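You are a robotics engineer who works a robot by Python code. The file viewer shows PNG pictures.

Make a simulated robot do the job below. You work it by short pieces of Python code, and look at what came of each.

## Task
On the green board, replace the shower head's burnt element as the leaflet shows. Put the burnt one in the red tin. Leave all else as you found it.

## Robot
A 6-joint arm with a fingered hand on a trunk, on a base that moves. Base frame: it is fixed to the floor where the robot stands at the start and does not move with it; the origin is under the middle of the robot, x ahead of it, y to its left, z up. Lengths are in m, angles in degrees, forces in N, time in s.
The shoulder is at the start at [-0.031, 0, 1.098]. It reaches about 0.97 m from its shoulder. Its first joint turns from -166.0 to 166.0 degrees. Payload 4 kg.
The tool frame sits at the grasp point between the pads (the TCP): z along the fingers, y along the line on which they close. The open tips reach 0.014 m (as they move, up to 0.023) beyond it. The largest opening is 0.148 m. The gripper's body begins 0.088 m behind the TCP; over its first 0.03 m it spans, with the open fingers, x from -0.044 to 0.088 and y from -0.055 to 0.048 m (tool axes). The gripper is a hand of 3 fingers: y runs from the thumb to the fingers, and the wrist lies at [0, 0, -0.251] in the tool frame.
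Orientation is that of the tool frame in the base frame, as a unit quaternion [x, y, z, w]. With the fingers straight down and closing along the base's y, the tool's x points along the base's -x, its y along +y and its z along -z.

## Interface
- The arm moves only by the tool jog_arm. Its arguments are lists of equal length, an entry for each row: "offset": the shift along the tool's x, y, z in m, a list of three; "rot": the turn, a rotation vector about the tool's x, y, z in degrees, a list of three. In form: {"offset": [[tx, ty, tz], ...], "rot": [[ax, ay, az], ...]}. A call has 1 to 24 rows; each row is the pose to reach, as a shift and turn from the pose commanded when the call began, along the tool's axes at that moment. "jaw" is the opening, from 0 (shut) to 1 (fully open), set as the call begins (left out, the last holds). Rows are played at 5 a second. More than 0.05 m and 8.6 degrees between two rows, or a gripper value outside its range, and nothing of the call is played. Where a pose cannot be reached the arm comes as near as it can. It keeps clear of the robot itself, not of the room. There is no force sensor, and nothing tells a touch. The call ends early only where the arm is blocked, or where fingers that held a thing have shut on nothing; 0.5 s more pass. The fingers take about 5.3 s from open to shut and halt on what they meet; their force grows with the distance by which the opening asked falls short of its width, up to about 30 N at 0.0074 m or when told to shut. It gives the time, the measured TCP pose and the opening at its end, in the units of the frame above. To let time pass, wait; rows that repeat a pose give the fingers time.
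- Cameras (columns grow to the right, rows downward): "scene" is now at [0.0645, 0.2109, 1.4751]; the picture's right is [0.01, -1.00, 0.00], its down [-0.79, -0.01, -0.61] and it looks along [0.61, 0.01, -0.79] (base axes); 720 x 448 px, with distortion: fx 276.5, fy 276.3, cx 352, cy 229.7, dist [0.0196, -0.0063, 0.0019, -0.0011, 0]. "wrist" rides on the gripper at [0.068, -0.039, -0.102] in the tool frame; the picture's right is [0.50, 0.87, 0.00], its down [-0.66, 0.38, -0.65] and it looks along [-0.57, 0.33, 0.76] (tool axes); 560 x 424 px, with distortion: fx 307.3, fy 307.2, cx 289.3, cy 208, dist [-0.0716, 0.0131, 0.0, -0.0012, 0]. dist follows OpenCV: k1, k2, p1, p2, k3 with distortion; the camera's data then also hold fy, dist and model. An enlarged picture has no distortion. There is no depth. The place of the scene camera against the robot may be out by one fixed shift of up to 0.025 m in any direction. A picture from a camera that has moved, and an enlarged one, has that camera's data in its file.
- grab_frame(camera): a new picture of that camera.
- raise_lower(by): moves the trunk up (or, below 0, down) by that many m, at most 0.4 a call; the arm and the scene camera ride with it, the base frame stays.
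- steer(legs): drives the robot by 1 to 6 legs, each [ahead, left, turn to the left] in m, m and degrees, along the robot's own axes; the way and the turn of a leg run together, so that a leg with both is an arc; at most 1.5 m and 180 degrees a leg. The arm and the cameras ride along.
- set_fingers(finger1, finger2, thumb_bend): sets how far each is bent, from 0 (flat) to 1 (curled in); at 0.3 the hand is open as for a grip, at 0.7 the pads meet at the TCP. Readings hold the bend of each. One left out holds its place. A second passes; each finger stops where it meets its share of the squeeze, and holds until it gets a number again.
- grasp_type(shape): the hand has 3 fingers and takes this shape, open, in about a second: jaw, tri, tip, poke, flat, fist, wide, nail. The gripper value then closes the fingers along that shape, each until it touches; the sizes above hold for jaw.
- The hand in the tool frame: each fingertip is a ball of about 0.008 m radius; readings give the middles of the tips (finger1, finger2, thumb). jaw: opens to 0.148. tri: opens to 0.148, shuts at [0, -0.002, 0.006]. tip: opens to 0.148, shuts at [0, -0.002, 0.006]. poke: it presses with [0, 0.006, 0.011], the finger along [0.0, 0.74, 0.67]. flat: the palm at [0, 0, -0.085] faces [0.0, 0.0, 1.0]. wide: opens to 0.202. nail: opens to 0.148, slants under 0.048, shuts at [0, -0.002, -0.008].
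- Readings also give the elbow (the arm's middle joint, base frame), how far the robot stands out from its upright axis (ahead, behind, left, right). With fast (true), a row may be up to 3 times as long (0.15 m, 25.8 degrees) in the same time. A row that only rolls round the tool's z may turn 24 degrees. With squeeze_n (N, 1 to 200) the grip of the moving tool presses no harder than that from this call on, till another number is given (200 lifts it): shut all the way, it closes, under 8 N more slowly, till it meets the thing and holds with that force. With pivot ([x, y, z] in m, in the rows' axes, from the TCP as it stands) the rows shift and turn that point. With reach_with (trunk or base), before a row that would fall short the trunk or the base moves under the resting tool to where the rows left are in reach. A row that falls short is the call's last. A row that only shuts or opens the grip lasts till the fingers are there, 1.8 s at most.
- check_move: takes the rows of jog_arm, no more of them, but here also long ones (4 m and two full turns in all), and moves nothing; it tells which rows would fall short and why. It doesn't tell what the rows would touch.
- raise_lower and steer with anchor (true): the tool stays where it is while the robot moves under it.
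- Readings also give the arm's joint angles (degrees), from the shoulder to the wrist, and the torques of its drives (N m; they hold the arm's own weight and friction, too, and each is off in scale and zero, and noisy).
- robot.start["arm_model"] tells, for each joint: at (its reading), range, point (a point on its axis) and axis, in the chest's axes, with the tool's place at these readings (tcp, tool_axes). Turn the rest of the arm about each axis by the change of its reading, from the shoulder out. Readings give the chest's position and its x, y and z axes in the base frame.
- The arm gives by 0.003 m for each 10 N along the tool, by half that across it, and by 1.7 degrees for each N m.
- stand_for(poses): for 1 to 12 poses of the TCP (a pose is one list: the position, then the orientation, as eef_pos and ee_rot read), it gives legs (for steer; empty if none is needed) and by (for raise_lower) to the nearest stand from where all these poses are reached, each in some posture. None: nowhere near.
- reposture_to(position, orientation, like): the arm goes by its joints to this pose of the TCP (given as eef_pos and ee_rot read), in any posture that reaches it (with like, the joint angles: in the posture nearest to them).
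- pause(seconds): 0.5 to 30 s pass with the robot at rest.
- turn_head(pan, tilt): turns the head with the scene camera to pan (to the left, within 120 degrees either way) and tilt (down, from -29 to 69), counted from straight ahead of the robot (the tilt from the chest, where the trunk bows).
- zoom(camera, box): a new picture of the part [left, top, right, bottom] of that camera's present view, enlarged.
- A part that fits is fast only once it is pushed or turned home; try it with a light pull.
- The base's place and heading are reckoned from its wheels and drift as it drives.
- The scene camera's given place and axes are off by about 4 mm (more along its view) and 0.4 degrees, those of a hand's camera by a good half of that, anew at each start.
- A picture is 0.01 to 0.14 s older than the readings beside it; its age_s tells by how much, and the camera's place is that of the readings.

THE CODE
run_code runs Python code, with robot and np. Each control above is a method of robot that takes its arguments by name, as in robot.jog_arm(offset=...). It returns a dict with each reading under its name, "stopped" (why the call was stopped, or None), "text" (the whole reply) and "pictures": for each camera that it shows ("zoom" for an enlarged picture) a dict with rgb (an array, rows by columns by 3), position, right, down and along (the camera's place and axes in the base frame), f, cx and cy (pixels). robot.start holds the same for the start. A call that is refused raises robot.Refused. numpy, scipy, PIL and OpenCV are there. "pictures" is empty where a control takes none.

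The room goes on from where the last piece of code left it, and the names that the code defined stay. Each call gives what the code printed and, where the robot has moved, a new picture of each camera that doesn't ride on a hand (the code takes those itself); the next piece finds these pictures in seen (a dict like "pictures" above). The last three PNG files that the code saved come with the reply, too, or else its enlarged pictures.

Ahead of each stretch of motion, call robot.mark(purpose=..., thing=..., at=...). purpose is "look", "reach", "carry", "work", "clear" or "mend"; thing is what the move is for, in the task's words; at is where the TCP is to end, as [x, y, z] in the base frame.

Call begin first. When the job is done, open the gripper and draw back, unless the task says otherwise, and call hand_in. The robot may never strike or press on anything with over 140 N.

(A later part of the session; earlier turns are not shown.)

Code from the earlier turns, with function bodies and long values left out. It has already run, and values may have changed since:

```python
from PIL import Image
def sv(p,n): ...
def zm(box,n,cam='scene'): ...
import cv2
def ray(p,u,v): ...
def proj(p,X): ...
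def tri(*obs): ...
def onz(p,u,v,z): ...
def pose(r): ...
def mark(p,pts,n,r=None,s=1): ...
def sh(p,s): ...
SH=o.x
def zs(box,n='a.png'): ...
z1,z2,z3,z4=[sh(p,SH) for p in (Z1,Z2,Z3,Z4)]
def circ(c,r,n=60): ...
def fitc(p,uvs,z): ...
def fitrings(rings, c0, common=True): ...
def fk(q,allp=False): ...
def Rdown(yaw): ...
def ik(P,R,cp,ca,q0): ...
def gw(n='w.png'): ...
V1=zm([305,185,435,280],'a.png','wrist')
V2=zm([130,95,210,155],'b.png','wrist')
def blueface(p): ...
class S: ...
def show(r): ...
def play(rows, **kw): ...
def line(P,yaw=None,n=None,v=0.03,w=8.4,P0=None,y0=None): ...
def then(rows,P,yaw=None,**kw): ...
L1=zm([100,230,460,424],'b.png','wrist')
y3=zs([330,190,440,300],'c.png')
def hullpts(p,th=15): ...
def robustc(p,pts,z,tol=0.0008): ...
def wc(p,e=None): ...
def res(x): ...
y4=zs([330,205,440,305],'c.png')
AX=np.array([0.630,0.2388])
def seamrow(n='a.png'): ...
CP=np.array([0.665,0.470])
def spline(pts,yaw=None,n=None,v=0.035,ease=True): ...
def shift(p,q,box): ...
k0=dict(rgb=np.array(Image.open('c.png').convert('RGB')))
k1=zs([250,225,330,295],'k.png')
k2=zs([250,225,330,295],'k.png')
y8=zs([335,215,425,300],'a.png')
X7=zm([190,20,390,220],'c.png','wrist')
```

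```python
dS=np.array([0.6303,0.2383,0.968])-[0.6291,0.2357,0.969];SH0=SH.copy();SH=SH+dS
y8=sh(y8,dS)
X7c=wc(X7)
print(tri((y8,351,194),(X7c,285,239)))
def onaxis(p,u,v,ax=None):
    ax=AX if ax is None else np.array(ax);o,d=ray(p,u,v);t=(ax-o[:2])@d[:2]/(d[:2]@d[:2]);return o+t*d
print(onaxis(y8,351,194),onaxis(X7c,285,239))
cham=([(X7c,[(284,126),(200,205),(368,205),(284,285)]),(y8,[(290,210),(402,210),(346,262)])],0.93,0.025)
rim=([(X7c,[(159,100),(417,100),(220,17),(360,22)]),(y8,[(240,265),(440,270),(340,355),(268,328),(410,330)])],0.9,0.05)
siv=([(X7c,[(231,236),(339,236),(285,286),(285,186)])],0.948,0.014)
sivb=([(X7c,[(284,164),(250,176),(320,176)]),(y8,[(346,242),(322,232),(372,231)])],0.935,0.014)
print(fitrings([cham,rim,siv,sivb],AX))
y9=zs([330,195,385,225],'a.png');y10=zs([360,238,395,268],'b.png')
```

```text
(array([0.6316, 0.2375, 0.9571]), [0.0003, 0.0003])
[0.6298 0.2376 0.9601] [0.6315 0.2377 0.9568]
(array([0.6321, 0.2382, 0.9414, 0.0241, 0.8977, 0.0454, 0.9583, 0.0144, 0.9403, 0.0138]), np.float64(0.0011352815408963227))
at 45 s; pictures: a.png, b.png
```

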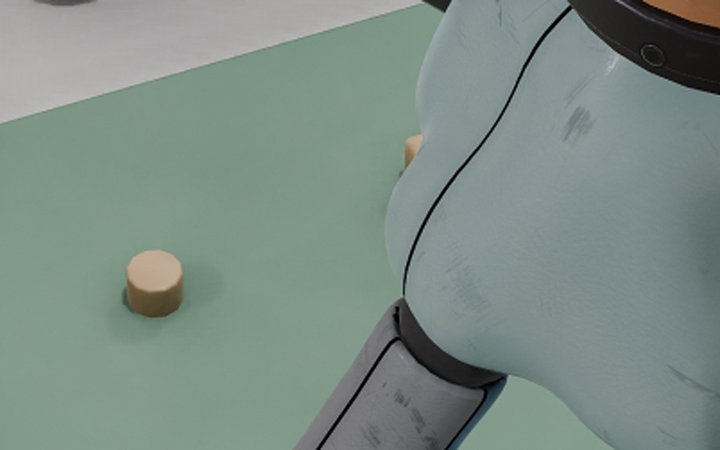

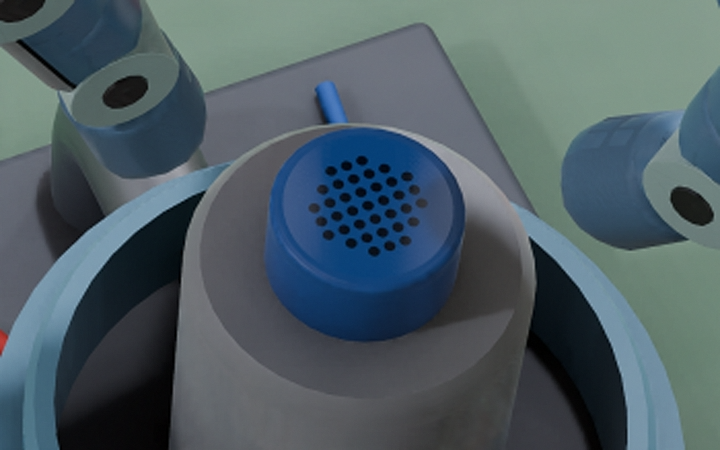

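```python
def chk(rows):
    off=[list(map(float,S.R.inv().apply(np.array(p)-S.P))) for p,y in rows];rot=[list(map(float,(S.R.inv()*Rdown(y)).as_rotvec(degrees=True))) for p,y in rows]
    print(robot.check_move(offset=off,rot=rot)['text'])
chk([([0.78,0.385,0.98],-158),([0.78,0.385,0.83],-158)])
chk([([0.55,0.36,1.03],-158),([0.55,0.36,0.88],-158)])
AX=np.array([0.6303,0.2383])
robot.mark(purpose='reach',thing='blue sieve cap',at=[*AX,0.957])
r=play(line([*AX,0.957],n=4),jaw=0.30)
X8=zm([200,80,380,260],'a.png','wrist');y11=zs([350,230,405,275],'b.png')
```

```text
every row is in reach
fingertips at the last pose, as now bent (base frame): [[0.819, 0.38, 0.825], [0.757, 0.355, 0.826], [0.766, 0.42, 0.826]]
every row is in reach
fingertips at the last pose, as now bent (base frame): [[0.589, 0.355, 0.874], [0.527, 0.33, 0.875], [0.536, 0.395, 0.875]]
t 46.3 P [0.6312 0.2378 0.9571] dP mm [ 0.9 -0.5  0.1] yaw -158.0 err [ 0.27 -0.18  0.15] open 0.0434 stopped None
  q [-20.1, 17.6, 0.0, 107.7, -3.9, 46.1, 90.6] tq [-1.22, -12.98, 0.71, -6.75, -0.07, -0.14, -0.03] tips [[0.0269, 0.015, 0.0052], [-0.0251, 0.0145, 0.0058], [-0.0003, -0.0301, 0.0058]]
at 46 s; pictures: scene, a.png, b.png
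```

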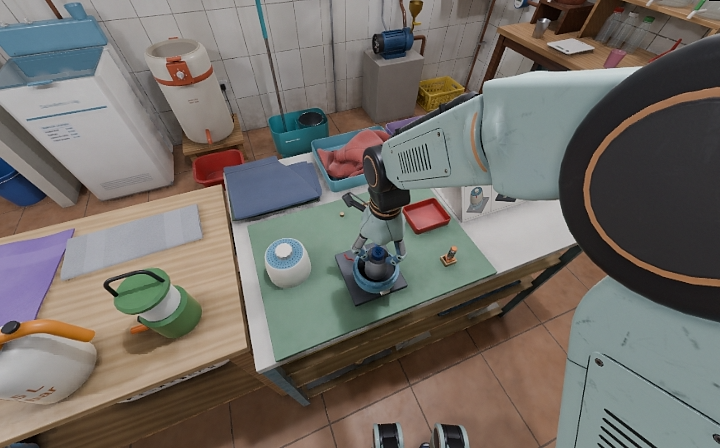

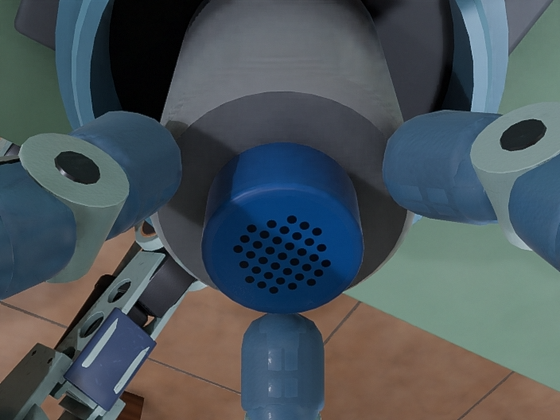

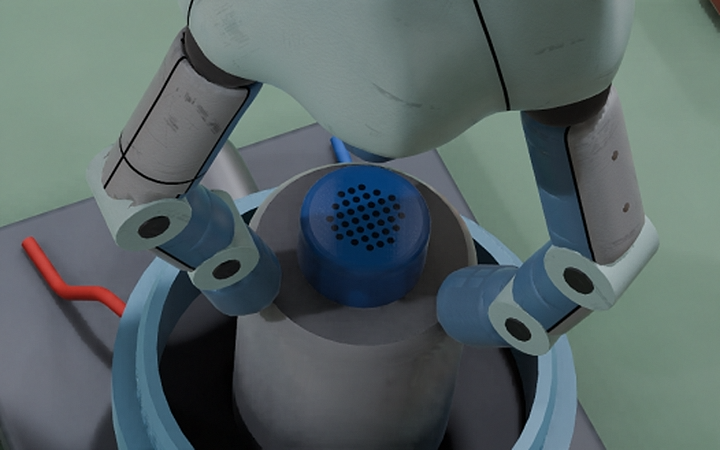

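```python
r=play(line(S.P,n=1),jaw=0.0,squeeze_n=12)
Xs0=zm([200,80,380,260],'s0.png','wrist');ys0=zs([350,230,405,275],'s1.png')
SP=np.array([0.78,0.385])
robot.mark(purpose='carry',thing='blue sieve cap',at=[*SP,0.832])
r=play(line([*AX,0.985],n=4))
Xs1=zm([200,80,380,260],'a.png','wrist');ys1=zs([350,230,405,275],'b.png');sv(Xs0,'c.png')
```

```text
t 47.6 P [0.6303 0.2374 0.9571] dP mm [ 0.  -0.9  0.1] yaw -158.0 err [ 0.16 -0.2   0.15] open 0.0298 stopped None
  q [-20.2, 17.5, 0.0, 107.7, -4.1, 46.2, 90.8] tq [-1.48, -12.0, 0.37, -6.57, 0.15, 0.06, 0.03] tips [[0.0231, 0.0128, 0.0069], [-0.0233, 0.0131, 0.0062], [0.0006, -0.0188, 0.0062]]
t 50.1 P [0.6303 0.2381 0.9852] dP mm [ 0.  -0.2  0.2] yaw -158.0 err [ 0.38 -0.16  0.15] open 0.0284 stopped None
  q [-20.4, 15.1, 0.0, 106.3, -3.7, 50.0, 90.5] tq [-0.66, -12.8, 0.6, -7.47, -0.08, 0.02, -0.11] tips [[0.0177, 0.0108, 0.0038], [-0.017, 0.0098, 0.0044], [-0.0002, -0.0182, 0.0052]]
at 50 s; pictures: scene, a.png, b.png, c.png
```

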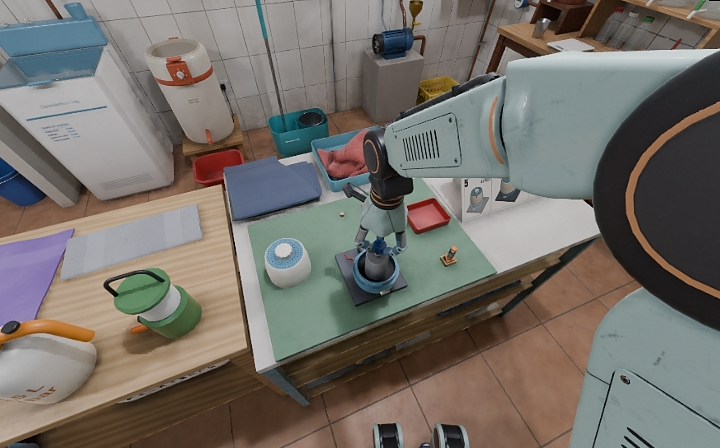

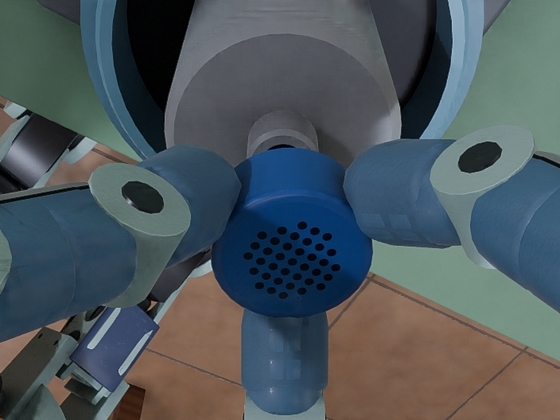

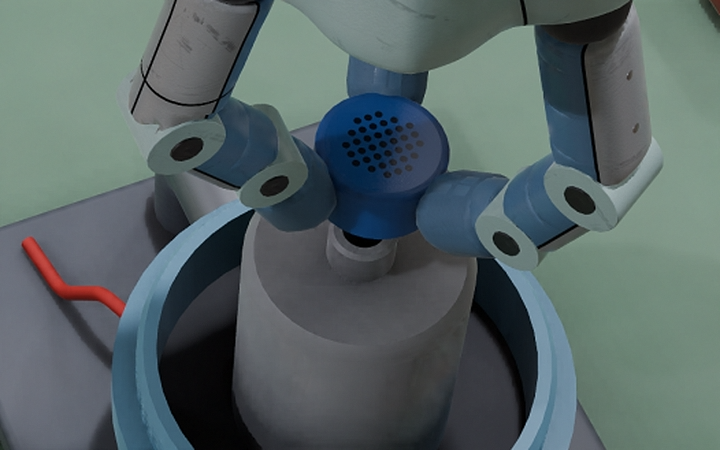

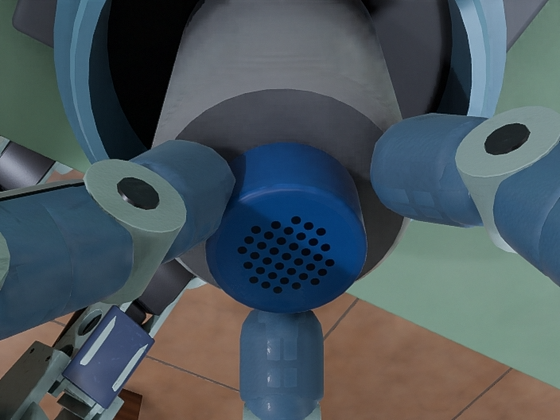

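```python
r=play(spline([[0.69,0.30,0.985],[0.77,0.375,0.90],[*SP,0.838]]))
w=gw('a.png');k1=zs([295,205,350,245],'b.png');Xs2=zm([200,80,380,260],'c.png','wrist')
```

```text
t 52.3 P [0.7801 0.3854 0.8383] dP mm [0.1 0.4 0.3] yaw -158.0 err [0.11 0.02 0.01] open 0.0285 stopped None
  q [-27.1, 55.9, 0.0, 56.4, -4.5, 59.8, 97.2] tq [-2.14, -20.37, 0.7, -8.14, -0.05, -0.11, -0.05] tips [[0.0182, 0.0102, 0.0056], [-0.0178, 0.0099, 0.0038], [-0.0002, -0.0182, 0.0052]]
at 52 s; pictures: scene, a.png, b.png, c.png
```

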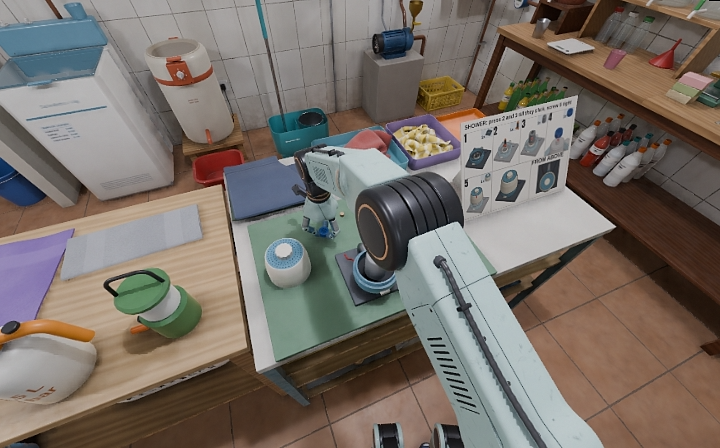

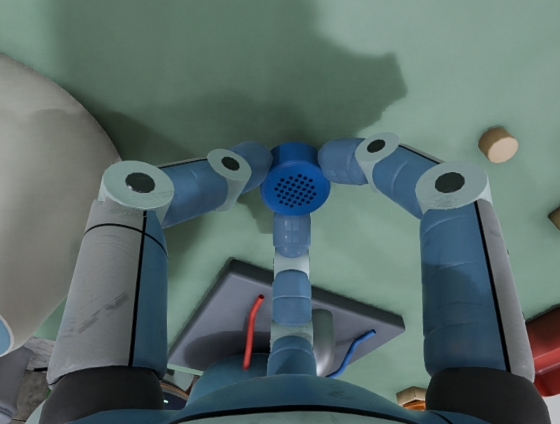

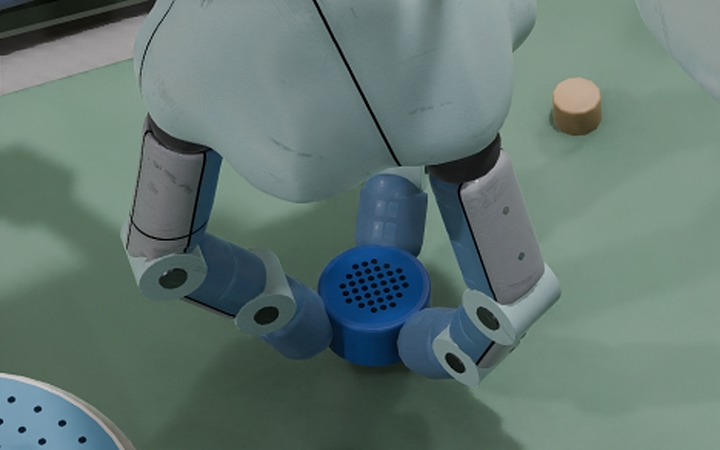

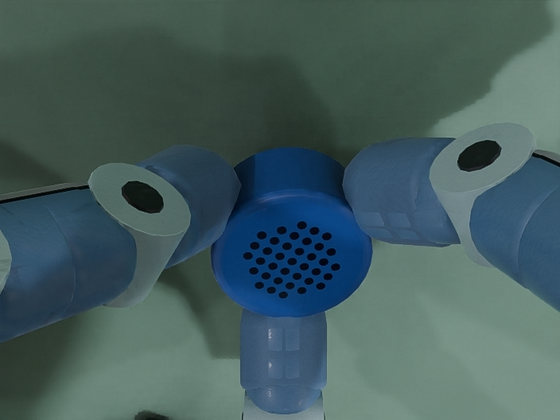

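```python
print(tri((k1,577,96),(wc(w),503,150)),tri((k1,373,286),(wc(Xs2),292,261)))
r=play(line([*SP,0.8318],n=2))
Xs3=zm([200,80,380,260],'c.png','wrist');k1=zs([295,205,350,245],'b.png')
```

```text
(array([0.8618, 0.3312, 0.8198]), [0.0007, 0.0007]) (array([0.7799, 0.3816, 0.8383]), [0.0014, 0.0014])
t 53.1 P [0.78   0.3844 0.832 ] dP mm [ 0.  -0.6  0.2] yaw -158.0 err [0.22 0.04 0.01] open 0.0284 stopped None
  q [-27.1, 56.4, 0.0, 56.3, -4.5, 59.3, 97.2] tq [-2.02, -20.29, 0.48, -7.9, -0.12, -0.19, 0.02] tips [[0.0182, 0.0094, 0.0053], [-0.0178, 0.0099, 0.0038], [0.0, -0.0195, 0.0048]]
at 53 s; pictures: scene, c.png, b.png
```

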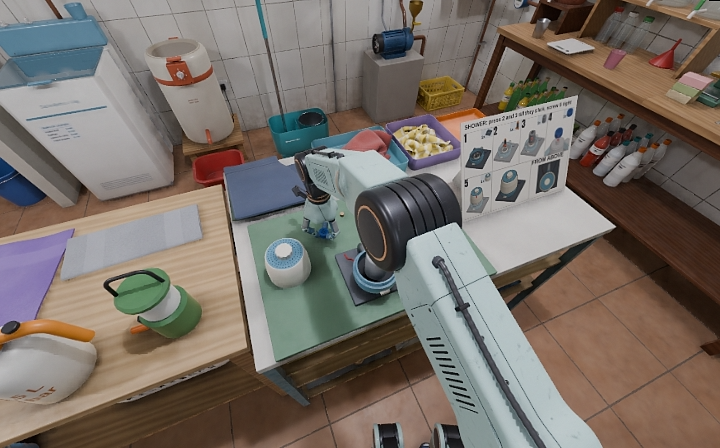

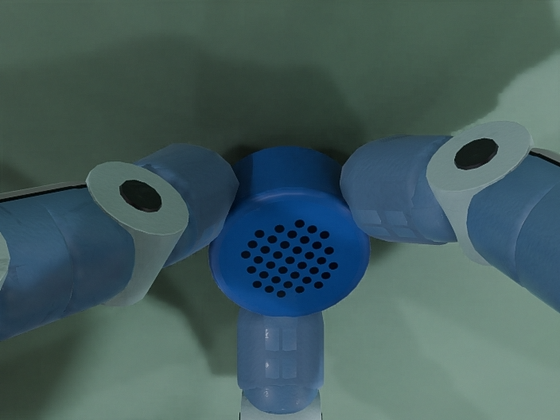

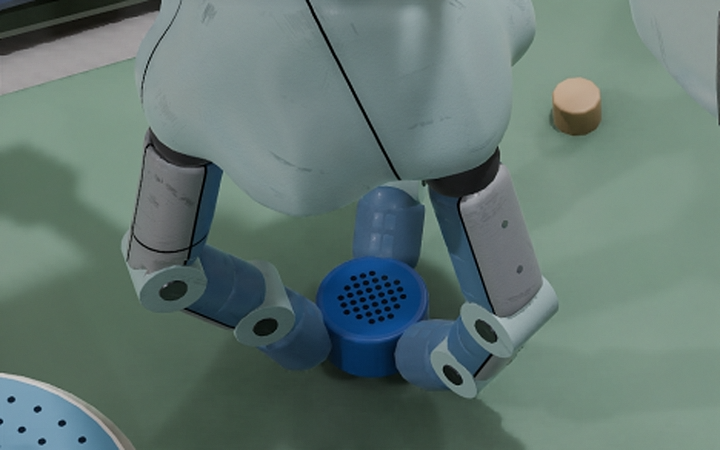

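```python
w=gw('a.png');pg=zm([460,110,560,190],'b.png','wrist');pl=zm([200,240,420,360],'c.png','wrist')
for z in (0.81,0.815,0.82):
    print(z,[np.linalg.norm(onz(wc(w),*uv,z)[:2]-CP).round(4) for uv in [(0,57),(60,92),(117,165)]])
print('peg from earlier views',onz(sh(y3,dS),184,96,0.826),onz(wc(V1),25,380,0.826),tri((sh(y3,dS),184,96),(wc(V1),25,380)),onz(k1,577,96,0.826),onz(y9,154,272,0.826))
print(k1['position'],y9['position'],k1['along'],y9['along'])
```

```text
0.81 [np.float64(0.0583), np.float64(0.0583), np.float64(0.0568)]
0.815 [np.float64(0.0616), np.float64(0.0624), np.float64(0.0603)]
0.82 [np.float64(0.065), np.float64(0.0665), np.float64(0.064)]
peg from earlier views [0.8575 0.3303 0.826 ] [0.8573 0.3297 0.826 ] (array([0.8581, 0.3303, 0.8253]), [0.0, 0.0]) [0.8573 0.3306 0.826 ] [0.857  0.3308 0.826 ]
[0.2915 0.2925 1.4783] [0.2915 0.2923 1.4783] [ 0.6102  0.007  -0.7922] [ 0.6102  0.0071 -0.7922]
at 53 s; pictures: a.png, b.png, c.png
```

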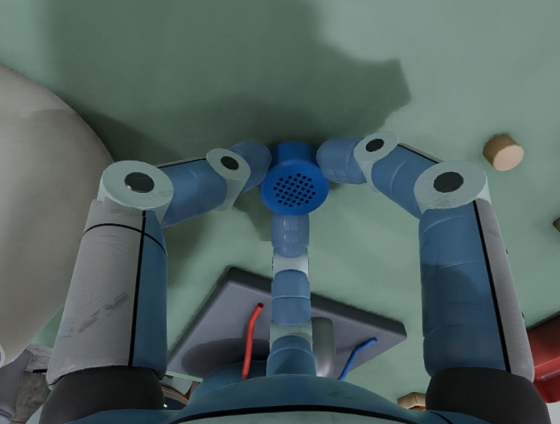

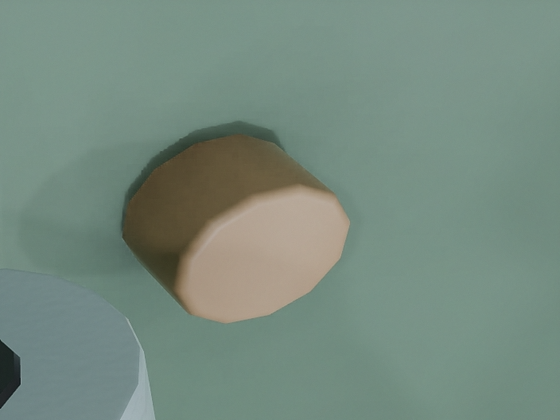

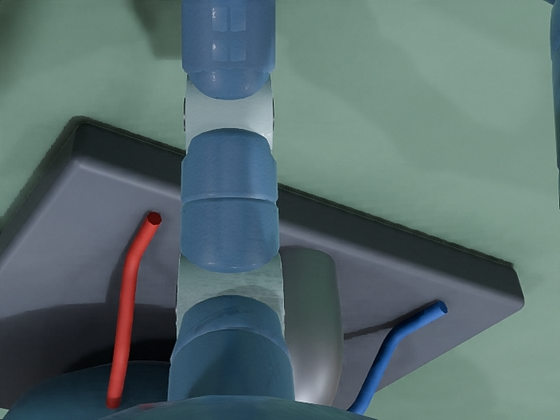

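```python
print(tri((k1,577,96),(wc(pg),264,254)), tri((wc(V1),25,380),(wc(pg),264,254)))
print(tri((y8,121,214),(wc(pl),76,152)),tri((y8,369,131),(wc(pl),521,300)))
r=play(line([*SP,0.8288],n=1))
Xs4=zm([200,80,380,260],'c.png','wrist');k2=zs([295,205,350,245],'b.png')
print('sieve',shift(k1,k2,(330,265,415,335)),'hand',shift(k1,k2,(130,20,520,200)),'in hand',shift(Xs3,Xs4,(235,210,345,305)))
```

```text
(array([0.8615, 0.3311, 0.8203]), [0.0005, 0.0005]) (array([0.861 , 0.3328, 0.8219]), [0.0005, 0.0005])
(array([0.7038, 0.3464, 0.8237]), [0.0019, 0.0019]) (array([0.7584, 0.212 , 0.8247]), [0.0009, 0.0009])
t 53.6 P [0.7792 0.3863 0.8301] dP mm [-0.8  1.3  1.3] yaw -158.0 err [0.22 0.04 0.01] open 0.0284 stopped None
  q [-27.1, 56.7, 0.0, 56.3, -4.5, 59.1, 97.2] tq [-1.65, -20.17, 0.51, -7.75, -0.06, -0.12, 0.01] tips [[0.0182, 0.0094, 0.0053], [-0.0182, 0.0088, 0.0035], [0.0, -0.0195, 0.0048]]
sieve [-2.66 -0.12] hand [0.44 8.06] in hand [-0.08 -0.01]
at 54 s; pictures: scene, c.png, b.png
```

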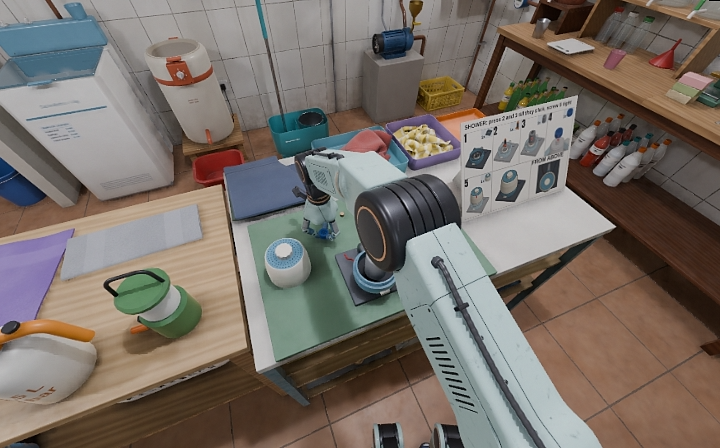

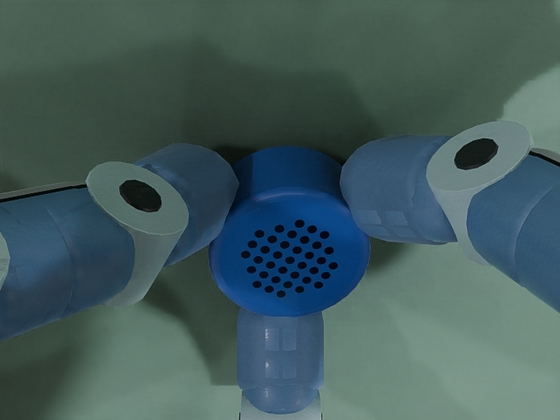

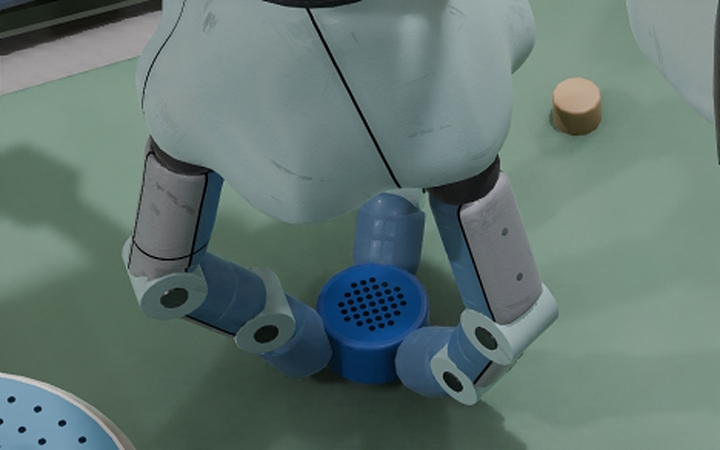

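```python
robot.mark(purpose='clear',thing='blue sieve cap',at=[*SP,0.87])
r=play(line([*SP,0.828],n=1)*3,jaw=0.32)
Xs5=zm([200,80,380,260],'c.png','wrist');k3=zs([295,205,350,245],'k.png')
robot.mark(purpose='reach',thing='grey chamber',at=[*AX,0.925])
r=play(spline([[*SP,0.87],[0.74,0.345,0.96],[0.66,0.267,0.995],[*AX,0.975]]),jaw=0.48,squeeze_n=200)
X9=zm([170,30,410,270],'a.png','wrist');y12=zs([345,225,410,285],'b.png')
```

```text
t 55.0 P [0.7788 0.3853 0.8284] dP mm [-1.2  0.3  0.4] yaw -158.0 err [0.22 0.04 0.01] open 0.0485 stopped None
  q [-27.1, 56.8, 0.0, 56.3, -4.5, 59.0, 97.2] tq [-1.84, -20.41, 0.27, -7.98, -0.09, 0.0, -0.01] tips [[0.027, 0.0167, 0.0057], [-0.0272, 0.0157, 0.0056], [0.0003, -0.0327, 0.0066]]
t 57.4 P [0.6296 0.2371 0.9745] dP mm [-0.7 -1.2 -0.5] yaw -158.0 err [0.22 0.04 0.01] open 0.0715 stopped None
  q [-20.3, 15.9, 0.0, 106.9, -3.8, 48.8, 90.6] tq [-1.1, -12.43, 0.64, -7.57, -0.1, 0.04, 0.05] tips [[0.038, 0.0216, 0.0067], [-0.037, 0.0223, 0.0066], [0.0001, -0.0425, 0.0062]]
at 57 s; pictures: scene, k.png, a.png, b.png
```

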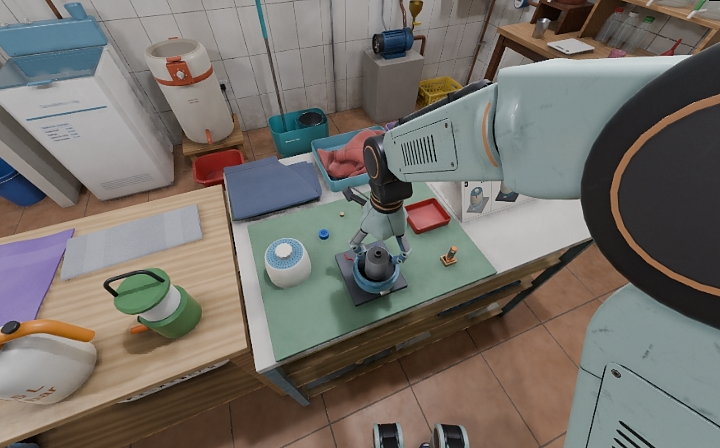

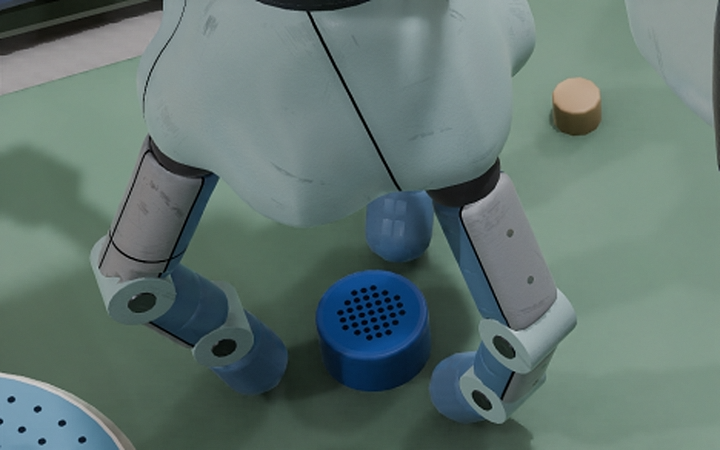

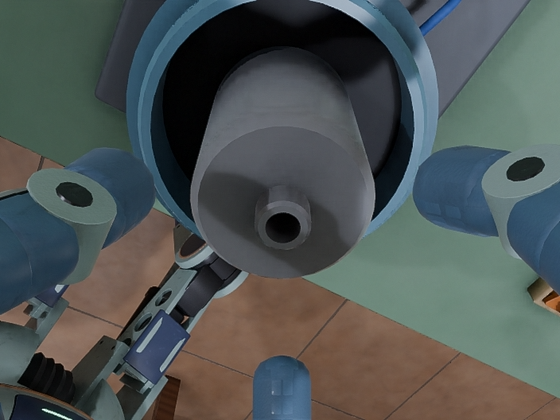

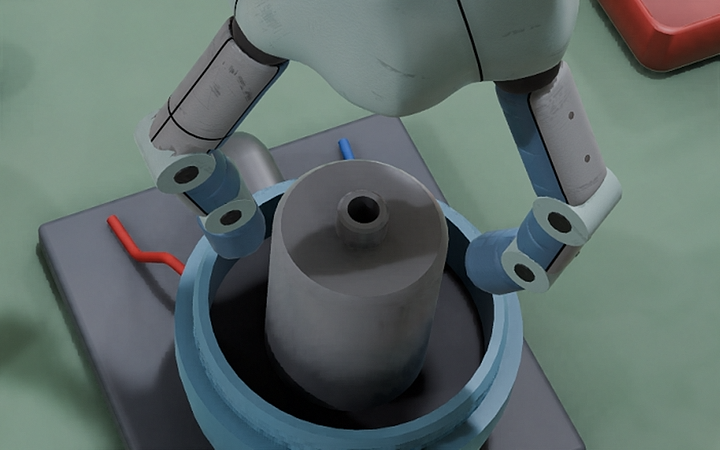

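```python
X9c=wc(X9)
print('spigot',tri((y12,363,209),(X9c,283,227)))
for z in (0.85,0.855,0.86,0.865,0.87): print(z,np.linalg.norm(onz(X9c,285,46,z)[:2]-AX),np.linalg.norm(onz(y12,345,411,z)[:2]-AX))
r=play(line([*AX,0.925],n=4))
Xc0=zm([150,60,430,340],'c0.png','wrist')
r=play(line(S.P,n=1)*3,jaw=0.0)
Xc1=zm([150,60,430,340],'a.png','wrist');yc1=zs([345,225,410,285],'b.png')
```

```text
spigot (array([0.6313, 0.2384, 0.9523]), [0.0003, 0.0003])
0.85 0.022100060658369048 0.013322550799598392
0.855 0.023320511731247152 0.015880805474173403
0.86 0.024541642701608447 0.018458459513019387
0.865 0.025763356892340793 0.021048386994342267
0.87 0.026985575091396072 0.023646555455668124
t 58.6 P [0.6302 0.2371 0.9243] dP mm [-0.1 -1.2 -0.7] yaw -158.0 err [0.2  0.16 0.01] open 0.0715 stopped None
  q [-20.0, 20.8, 0.0, 108.9, -4.3, 42.1, 91.1] tq [-0.98, -13.65, 0.55, -6.0, -0.06, -0.19, 0.04] tips [[0.038, 0.0216, 0.0067], [-0.037, 0.0223, 0.0066], [0.0001, -0.0425, 0.0062]]
t 61.1 P [0.6304 0.2374 0.9239] dP mm [ 0.1 -0.9 -1.1] yaw -158.0 err [ 0.36 -0.05  0.01] open 0.0486 stopped None
  q [-20.0, 20.8, 0.0, 109.0, -4.3, 41.8, 91.0] tq [0.16, -14.57, 0.79, -6.5, -0.43, 0.3, -0.06] tips [[0.027, 0.0165, 0.0054], [-0.0274, 0.0162, 0.0046], [0.0, -0.0313, 0.0048]]
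at 61 s; pictures: scene, c0.png, a.png, b.png
```

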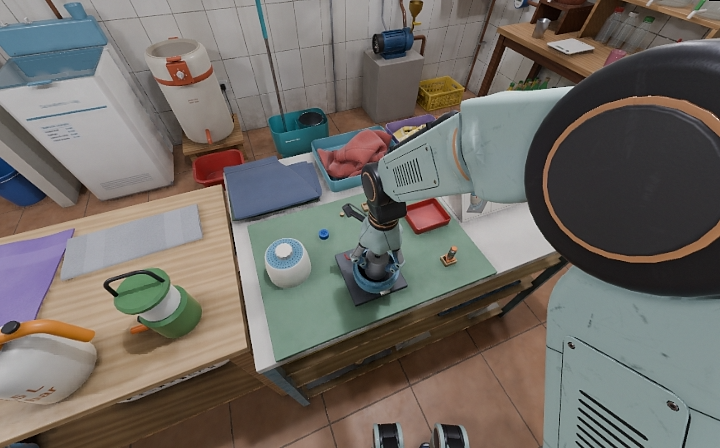

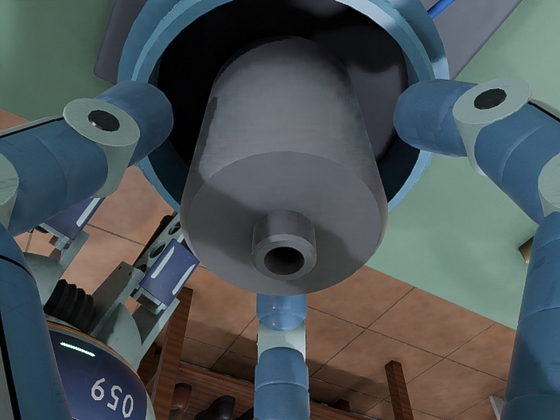

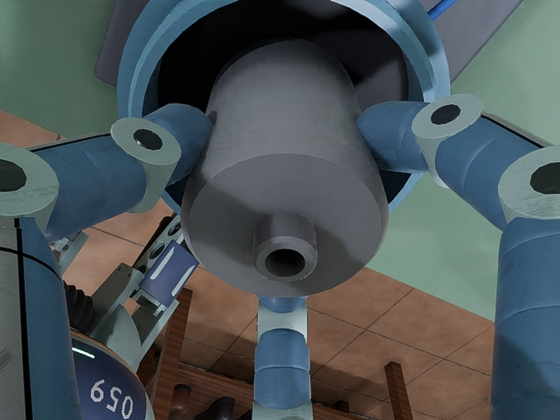

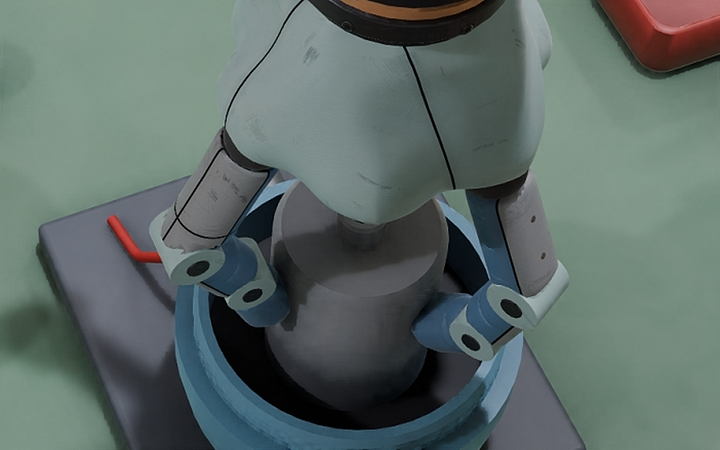

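```python
robot.mark(purpose='work',thing='grey chamber',at=[*AX,0.937])
r=play(line([*AX,0.937],n=4))
Xc2=zm([150,60,430,340],'a.png','wrist');yc2=zs([345,225,410,285],'b.png')
```

```text
t 62.6 P [0.6313 0.2383 0.9373] dP mm [1.  0.  0.3] yaw -158.0 err [0.34 0.07 0.01] open 0.0486 stopped None
  q [-20.0, 19.5, 0.0, 108.4, -4.2, 43.8, 90.9] tq [-1.02, -12.75, 0.7, -6.79, -0.08, -0.04, 0.0] tips [[0.027, 0.0165, 0.0054], [-0.0274, 0.0162, 0.0046], [0.0, -0.0313, 0.0048]]
at 63 s; pictures: scene, a.png, b.png
```

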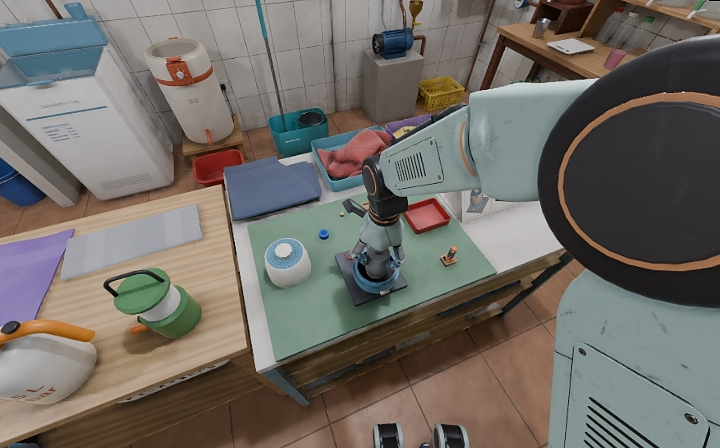

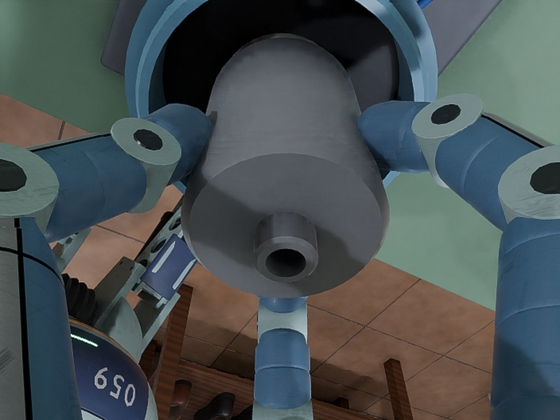

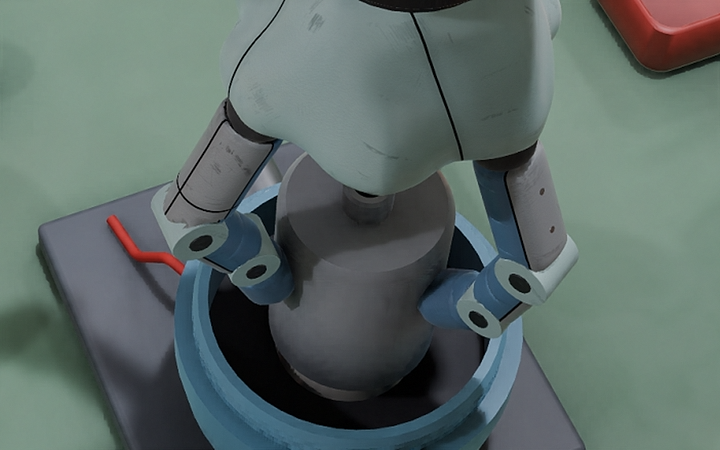

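```python
HP=np.array([0.555,0.358])
robot.mark(purpose='carry',thing='grey chamber',at=[*HP,0.868])
r=play(line([*AX,1.018],n=4))
Xc3=zm([150,0,430,280],'a.png','wrist');yc3=zs([345,225,410,285],'b.png')
r=play(spline([[0.595,0.295,1.018],[0.56,0.35,0.97],[*HP,0.88]],v=0.03))
w=gw('c.png');Xc4=zm([150,60,430,340],'c4.png','wrist')
```

```text
t 63.9 P [0.6296 0.2377 1.0176] dP mm [-0.7 -0.6 -0.4] yaw -158.0 err [0.34 0.07 0.01] open 0.0486 stopped None
  q [-20.6, 12.6, 0.0, 103.9, -3.6, 55.1, 90.5] tq [-0.46, -11.81, 0.59, -7.88, -0.04, 0.03, 0.0] tips [[0.027, 0.0165, 0.0054], [-0.0274, 0.0162, 0.0046], [0.0, -0.0313, 0.0048]]
t 66.0 P [0.555  0.3577 0.8794] dP mm [-0.  -0.3 -0.6] yaw -158.0 err [0.22 0.04 0.01] open 0.0492 stopped None
  q [-37.3, 25.9, 0.0, 112.1, -9.1, 35.2, 112.5] tq [-1.27, -14.05, 0.63, -6.22, -0.03, -0.12, 0.0] tips [[0.0286, 0.0141, 0.0049], [-0.0268, 0.0154, 0.0042], [0.0, -0.0313, 0.0048]]
at 66 s; pictures: scene, b.png, c.png, c4.png
```

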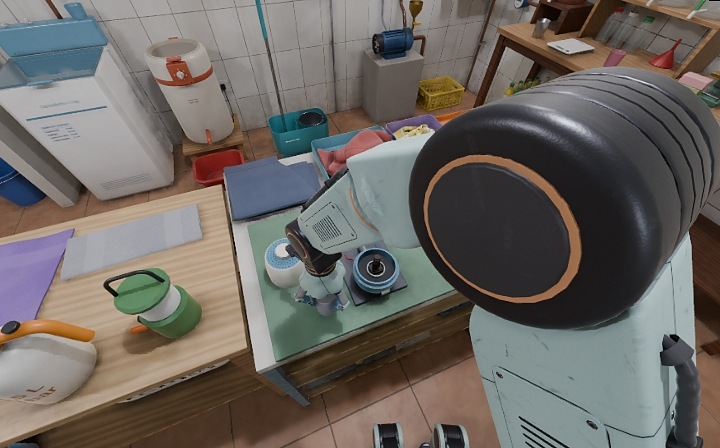

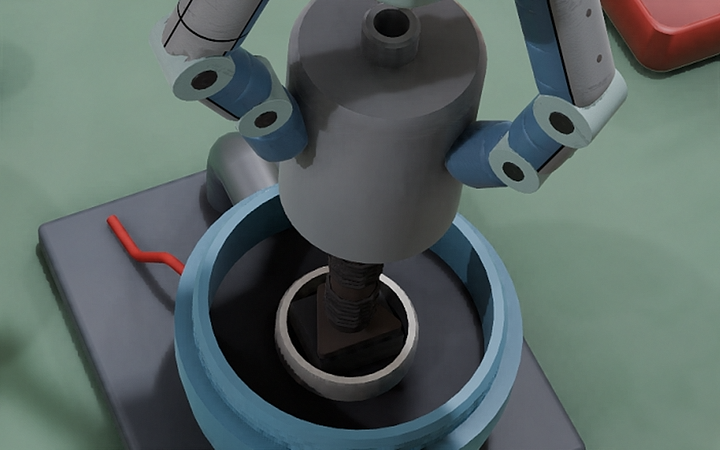

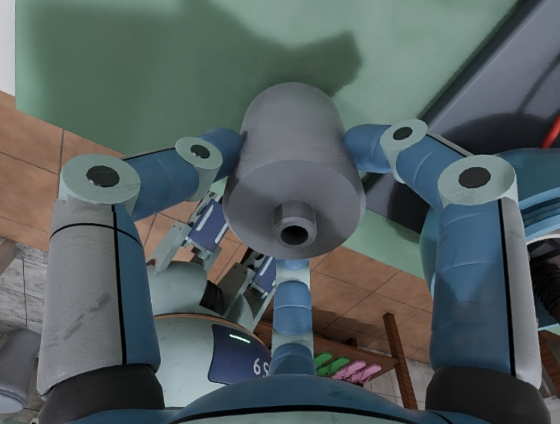

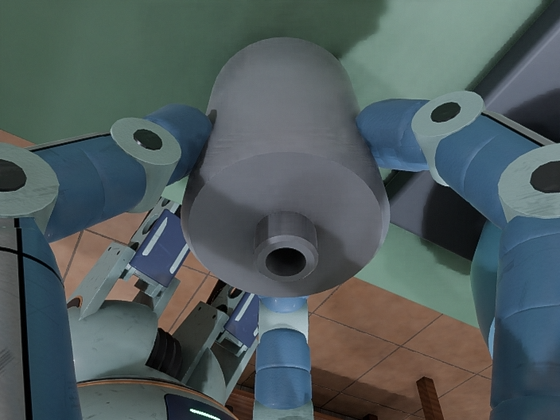

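```python
def bright(p,n,g=0.5):
    Image.fromarray((255*(p['rgb']/255.)**g).astype('uint8')).save(n)
E0=zs([354,252,398,280],'a.png');bright(E0,'a.png')
k=zs([265,280,365,370],'b.png')
Xc4c=wc(Xc4)
print(fitrings([([(Xc4c,[(285,37),(240,52),(330,54),(216,80),(352,82)])],0.825,0.026)],HP))
for z in (0.815,0.82,0.825,0.83): print(z,fitc(Xc4c,[(285,37),(240,52),(330,54),(216,80),(352,82)],z), np.linalg.norm(onz(Xc4c,285,37,z)[:2]-HP))
for z in (0.89,0.895,0.9): print(z,fitc(Xc4c,[(285,153),(191,222),(381,222),(285,296)],z))
bright(Xc3,'c.png')
```

```text
(array([0.6027, 0.4201, 0.9824, 0.    ]), np.float64(6.069934769238212e-10))
0.815 (array([0.5513, 0.3518]), np.float64(0.02943257367857569)) 0.022576934690945977
0.82 (array([0.5529, 0.3538]), np.float64(0.028553223835025354)) 0.024238003884530616
0.825 (array([0.5544, 0.3559]), np.float64(0.02767387399145861)) 0.025899978899615813
0.83 (array([0.5559, 0.3579]), np.float64(0.026794524147906215)) 0.027562695879055823
0.89 (array([0.552 , 0.3522]), np.float64(0.02654281333984461))
0.895 (array([0.5547, 0.3559]), np.float64(0.025105801256617925))
0.9 (array([0.5575, 0.3596]), np.float64(0.02366878917338835))
at 66 s; pictures: a.png, b.png, c.png
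```

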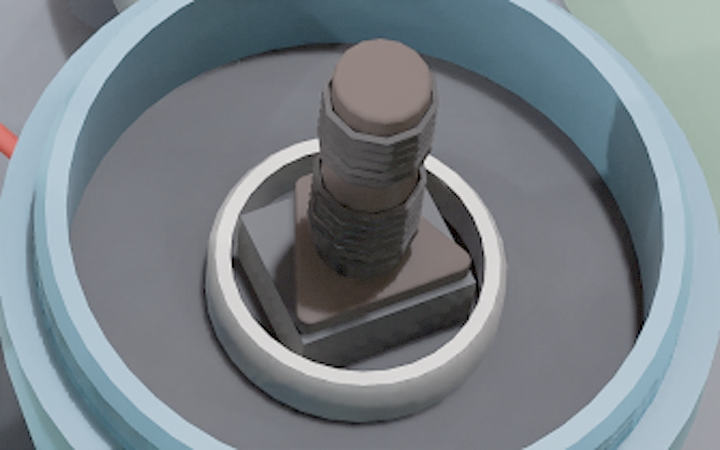

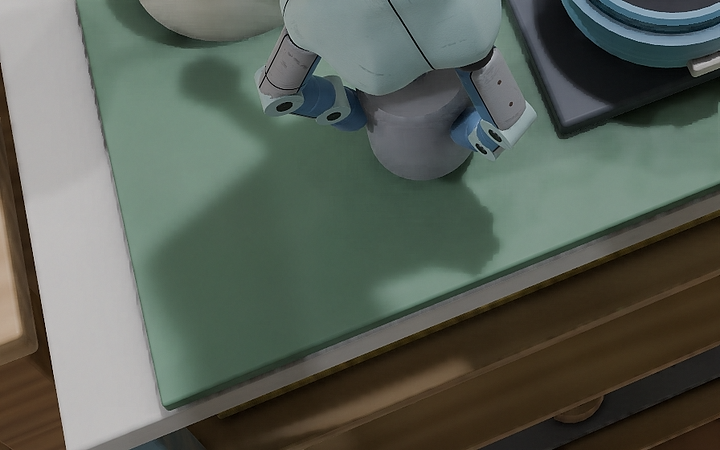

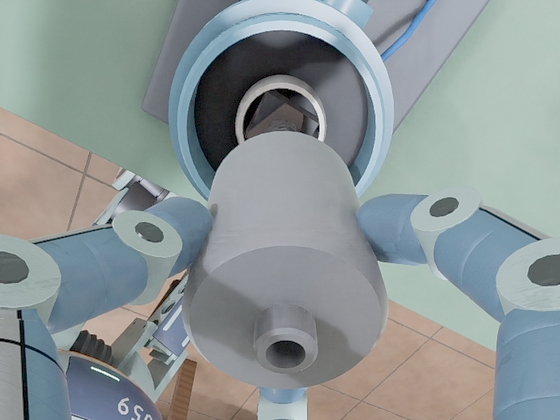

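```python
r=play(line([*HP,0.8655],n=3))
Xc5=zm([150,60,430,340],'a.png','wrist');k2=zs([265,280,365,370],'b.png')
print(shift(k,k2,(370,140,460,195)),proj(k,[*HP,0.8125])-proj(k,[*HP,0.827]))
```

```text
t 66.8 P [0.5548 0.3588 0.8658] dP mm [-0.2  0.8  0.3] yaw -158.0 err [0.22 0.04 0.01] open 0.0492 stopped None
  q [-37.2, 27.5, 0.0, 112.2, -9.5, 33.4, 112.8] tq [-1.7, -13.58, -0.04, -5.49, -0.11, -0.16, -0.01] tips [[0.0286, 0.0141, 0.0049], [-0.0268, 0.0154, 0.0042], [0.0, -0.0313, 0.0048]]
[2.21 8.2 ] [[ 2.1434 11.4431]]
at 67 s; pictures: scene, a.png, b.png
```

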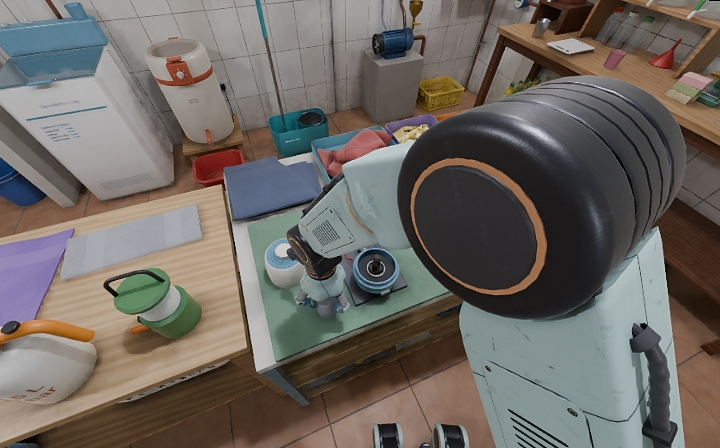

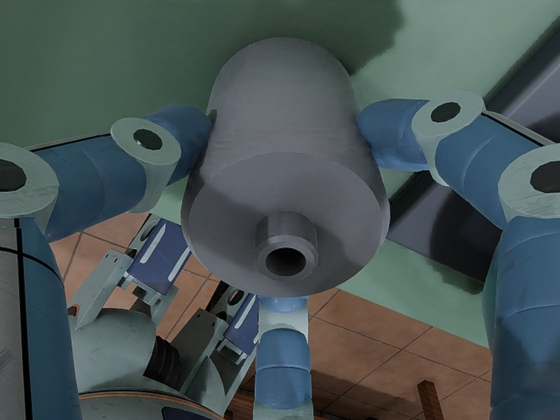

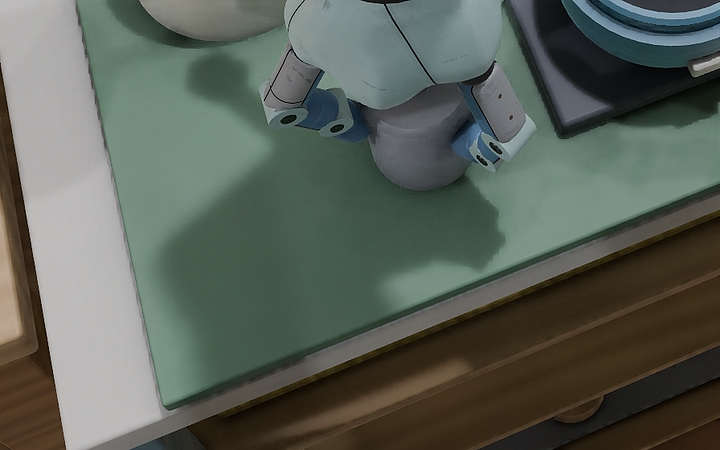

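```python
robot.mark(purpose='clear',thing='grey chamber',at=[*HP,0.92])
r=play(line([*HP,0.8645],n=1)*3,jaw=0.48)
Xc6=zm([150,60,430,340],'c.png','wrist')
robot.mark(purpose='reach',thing='burnt element',at=[*AX,0.925])
r=play(spline([[*HP,0.92],[0.575,0.326,0.965],[0.615,0.263,0.975],[*AX,0.96]],v=0.03))
Xe0=zm([220,50,360,190],'a.png','wrist');bright(Xe0,'a.png');E1=zs([354,245,398,280],'b.png');bright(E1,'b.png')
```

```text
t 68.2 P [0.5553 0.358  0.8646] dP mm [0.3 0.  0.1] yaw -158.0 err [0.34 0.07 0.01] open 0.0704 stopped None
  q [-37.2, 27.6, 0.0, 112.3, -9.5, 33.2, 112.8] tq [-1.67, -13.91, 0.48, -5.38, -0.09, -0.03, -0.01] tips [[0.0386, 0.0221, 0.0059], [-0.0378, 0.0221, 0.0058], [-0.0006, -0.0432, 0.0059]]
t 70.3 P [0.6301 0.2375 0.9592] dP mm [-0.2 -0.8 -0.8] yaw -158.0 err [0.45 0.09 0.01] open 0.0704 stopped None
  q [-20.2, 17.5, 0.0, 107.3, -3.8, 46.9, 90.6] tq [-1.0, -12.63, 0.62, -6.93, -0.08, -0.13, 0.01] tips [[0.0386, 0.0221, 0.0059], [-0.0378, 0.0221, 0.0058], [-0.0006, -0.0432, 0.0059]]
at 70 s; pictures: scene, c.png, a.png, b.png
```

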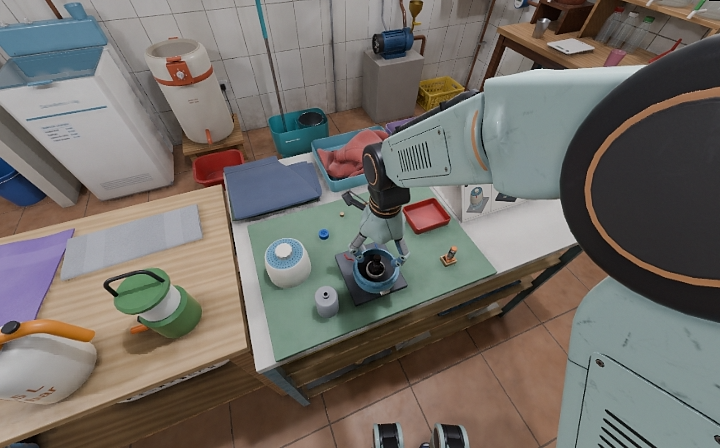

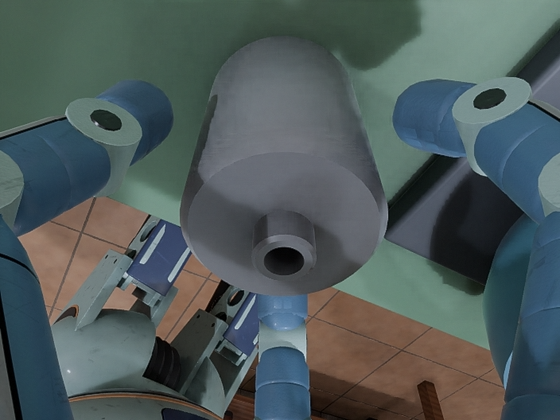

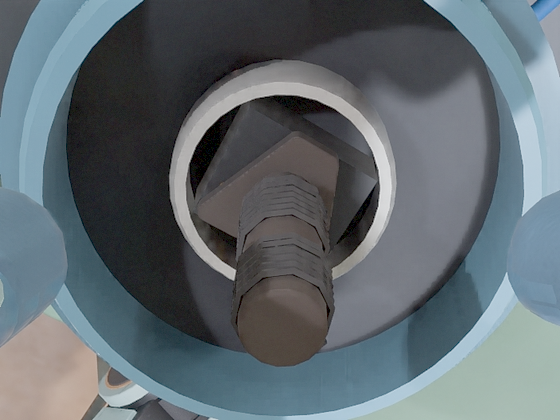

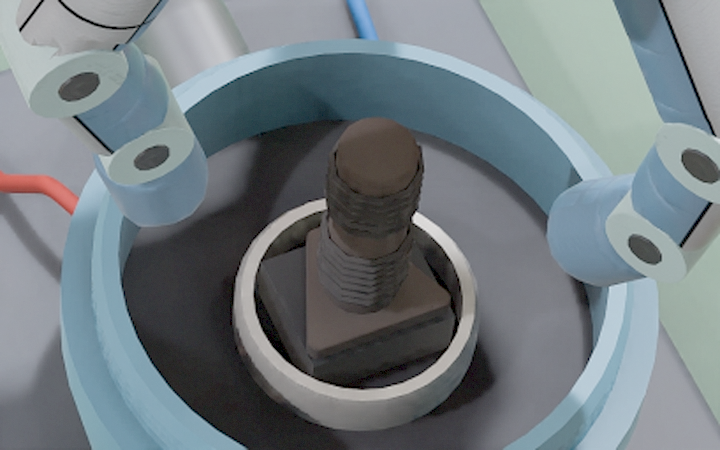

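```python
Xe0c=wc(Xe0)
print('top',tri((E1,376,152),(Xe0c,282,327)))
print('NL corner',tri((E0,303,322),(Xe0c,198,213)))
ring=([(Xe0c,[(188,185),(379,185),(283,95),(215,258),(355,255)]),(E0,[(233,250),(483,262),(360,370),(275,165)])],0.878,0.022)
print(fitrings([ring],AX))
def ang(a,b): d=b-a;return round(np.degrees(np.arctan2(d[1],d[0])),1),round(np.linalg.norm(d[:2]),4)
zf=0.88
print('burnt base edge',ang(onz(E0,312,323,zf),onz(E0,466,263,zf)),'left edge scene',ang(onz(E0,297,315,zf),onz(E0,296,185,zf)),'left edge wrist',ang(onz(Xe0c,199,207,zf),onz(Xe0c,293,138,zf)),'far edge',ang(onz(Xe0c,301,138,zf),onz(Xe0c,336,160,zf)))
print('socket far edge',ang(onz(Xe0c,248,105,zf-.005),onz(Xe0c,375,183,zf-.005)))
V2c=wc(V2);y4c=sh(y4,dS)
print('spare top',tri((V2c,186,332),(y4c,672,195),(wc(L1),259,92)))
zf=0.833
print('spare base edge',ang(onz(V2c,352,149,zf),onz(V2c,188,127,zf)),'left edge',ang(onz(V2c,359,162,zf),onz(V2c,315,268,zf)))
print('spare base edge scene',ang(onz(z2,327,290,zf),onz(z2,408,265,zf)),'left',ang(onz(z2,320,284,zf),onz(z2,314,229,zf)))
```

```text
top (array([0.631 , 0.2386, 0.9361]), [0.0003, 0.0003])
NL corner (array([0.6165, 0.2477, 0.8898]), [0.0003, 0.0003])
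(array([0.631 , 0.2383, 0.8854, 0.0199]), np.float64(0.0006340805027277505))
burnt base edge (np.float64(-66.0), np.float64(0.0269)) left edge scene (np.float64(-1.5), np.float64(0.0234)) left edge wrist (np.float64(-1.5), np.float64(0.0247)) far edge (np.float64(-69.9), np.float64(0.0086))
socket far edge (np.float64(-69.3), np.float64(0.0315))
spare top (array([0.6946, 0.0303, 0.8803]), [0.0012, 0.0017, 0.0015])
spare base edge (np.float64(-68.2), np.float64(0.0268)) left edge (np.float64(-2.1), np.float64(0.0231))
spare base edge scene (np.float64(-67.8), np.float64(0.026)) left (np.float64(-2.0), np.float64(0.0213))
at 70 s; pictures: none, as the robot has not moved
```

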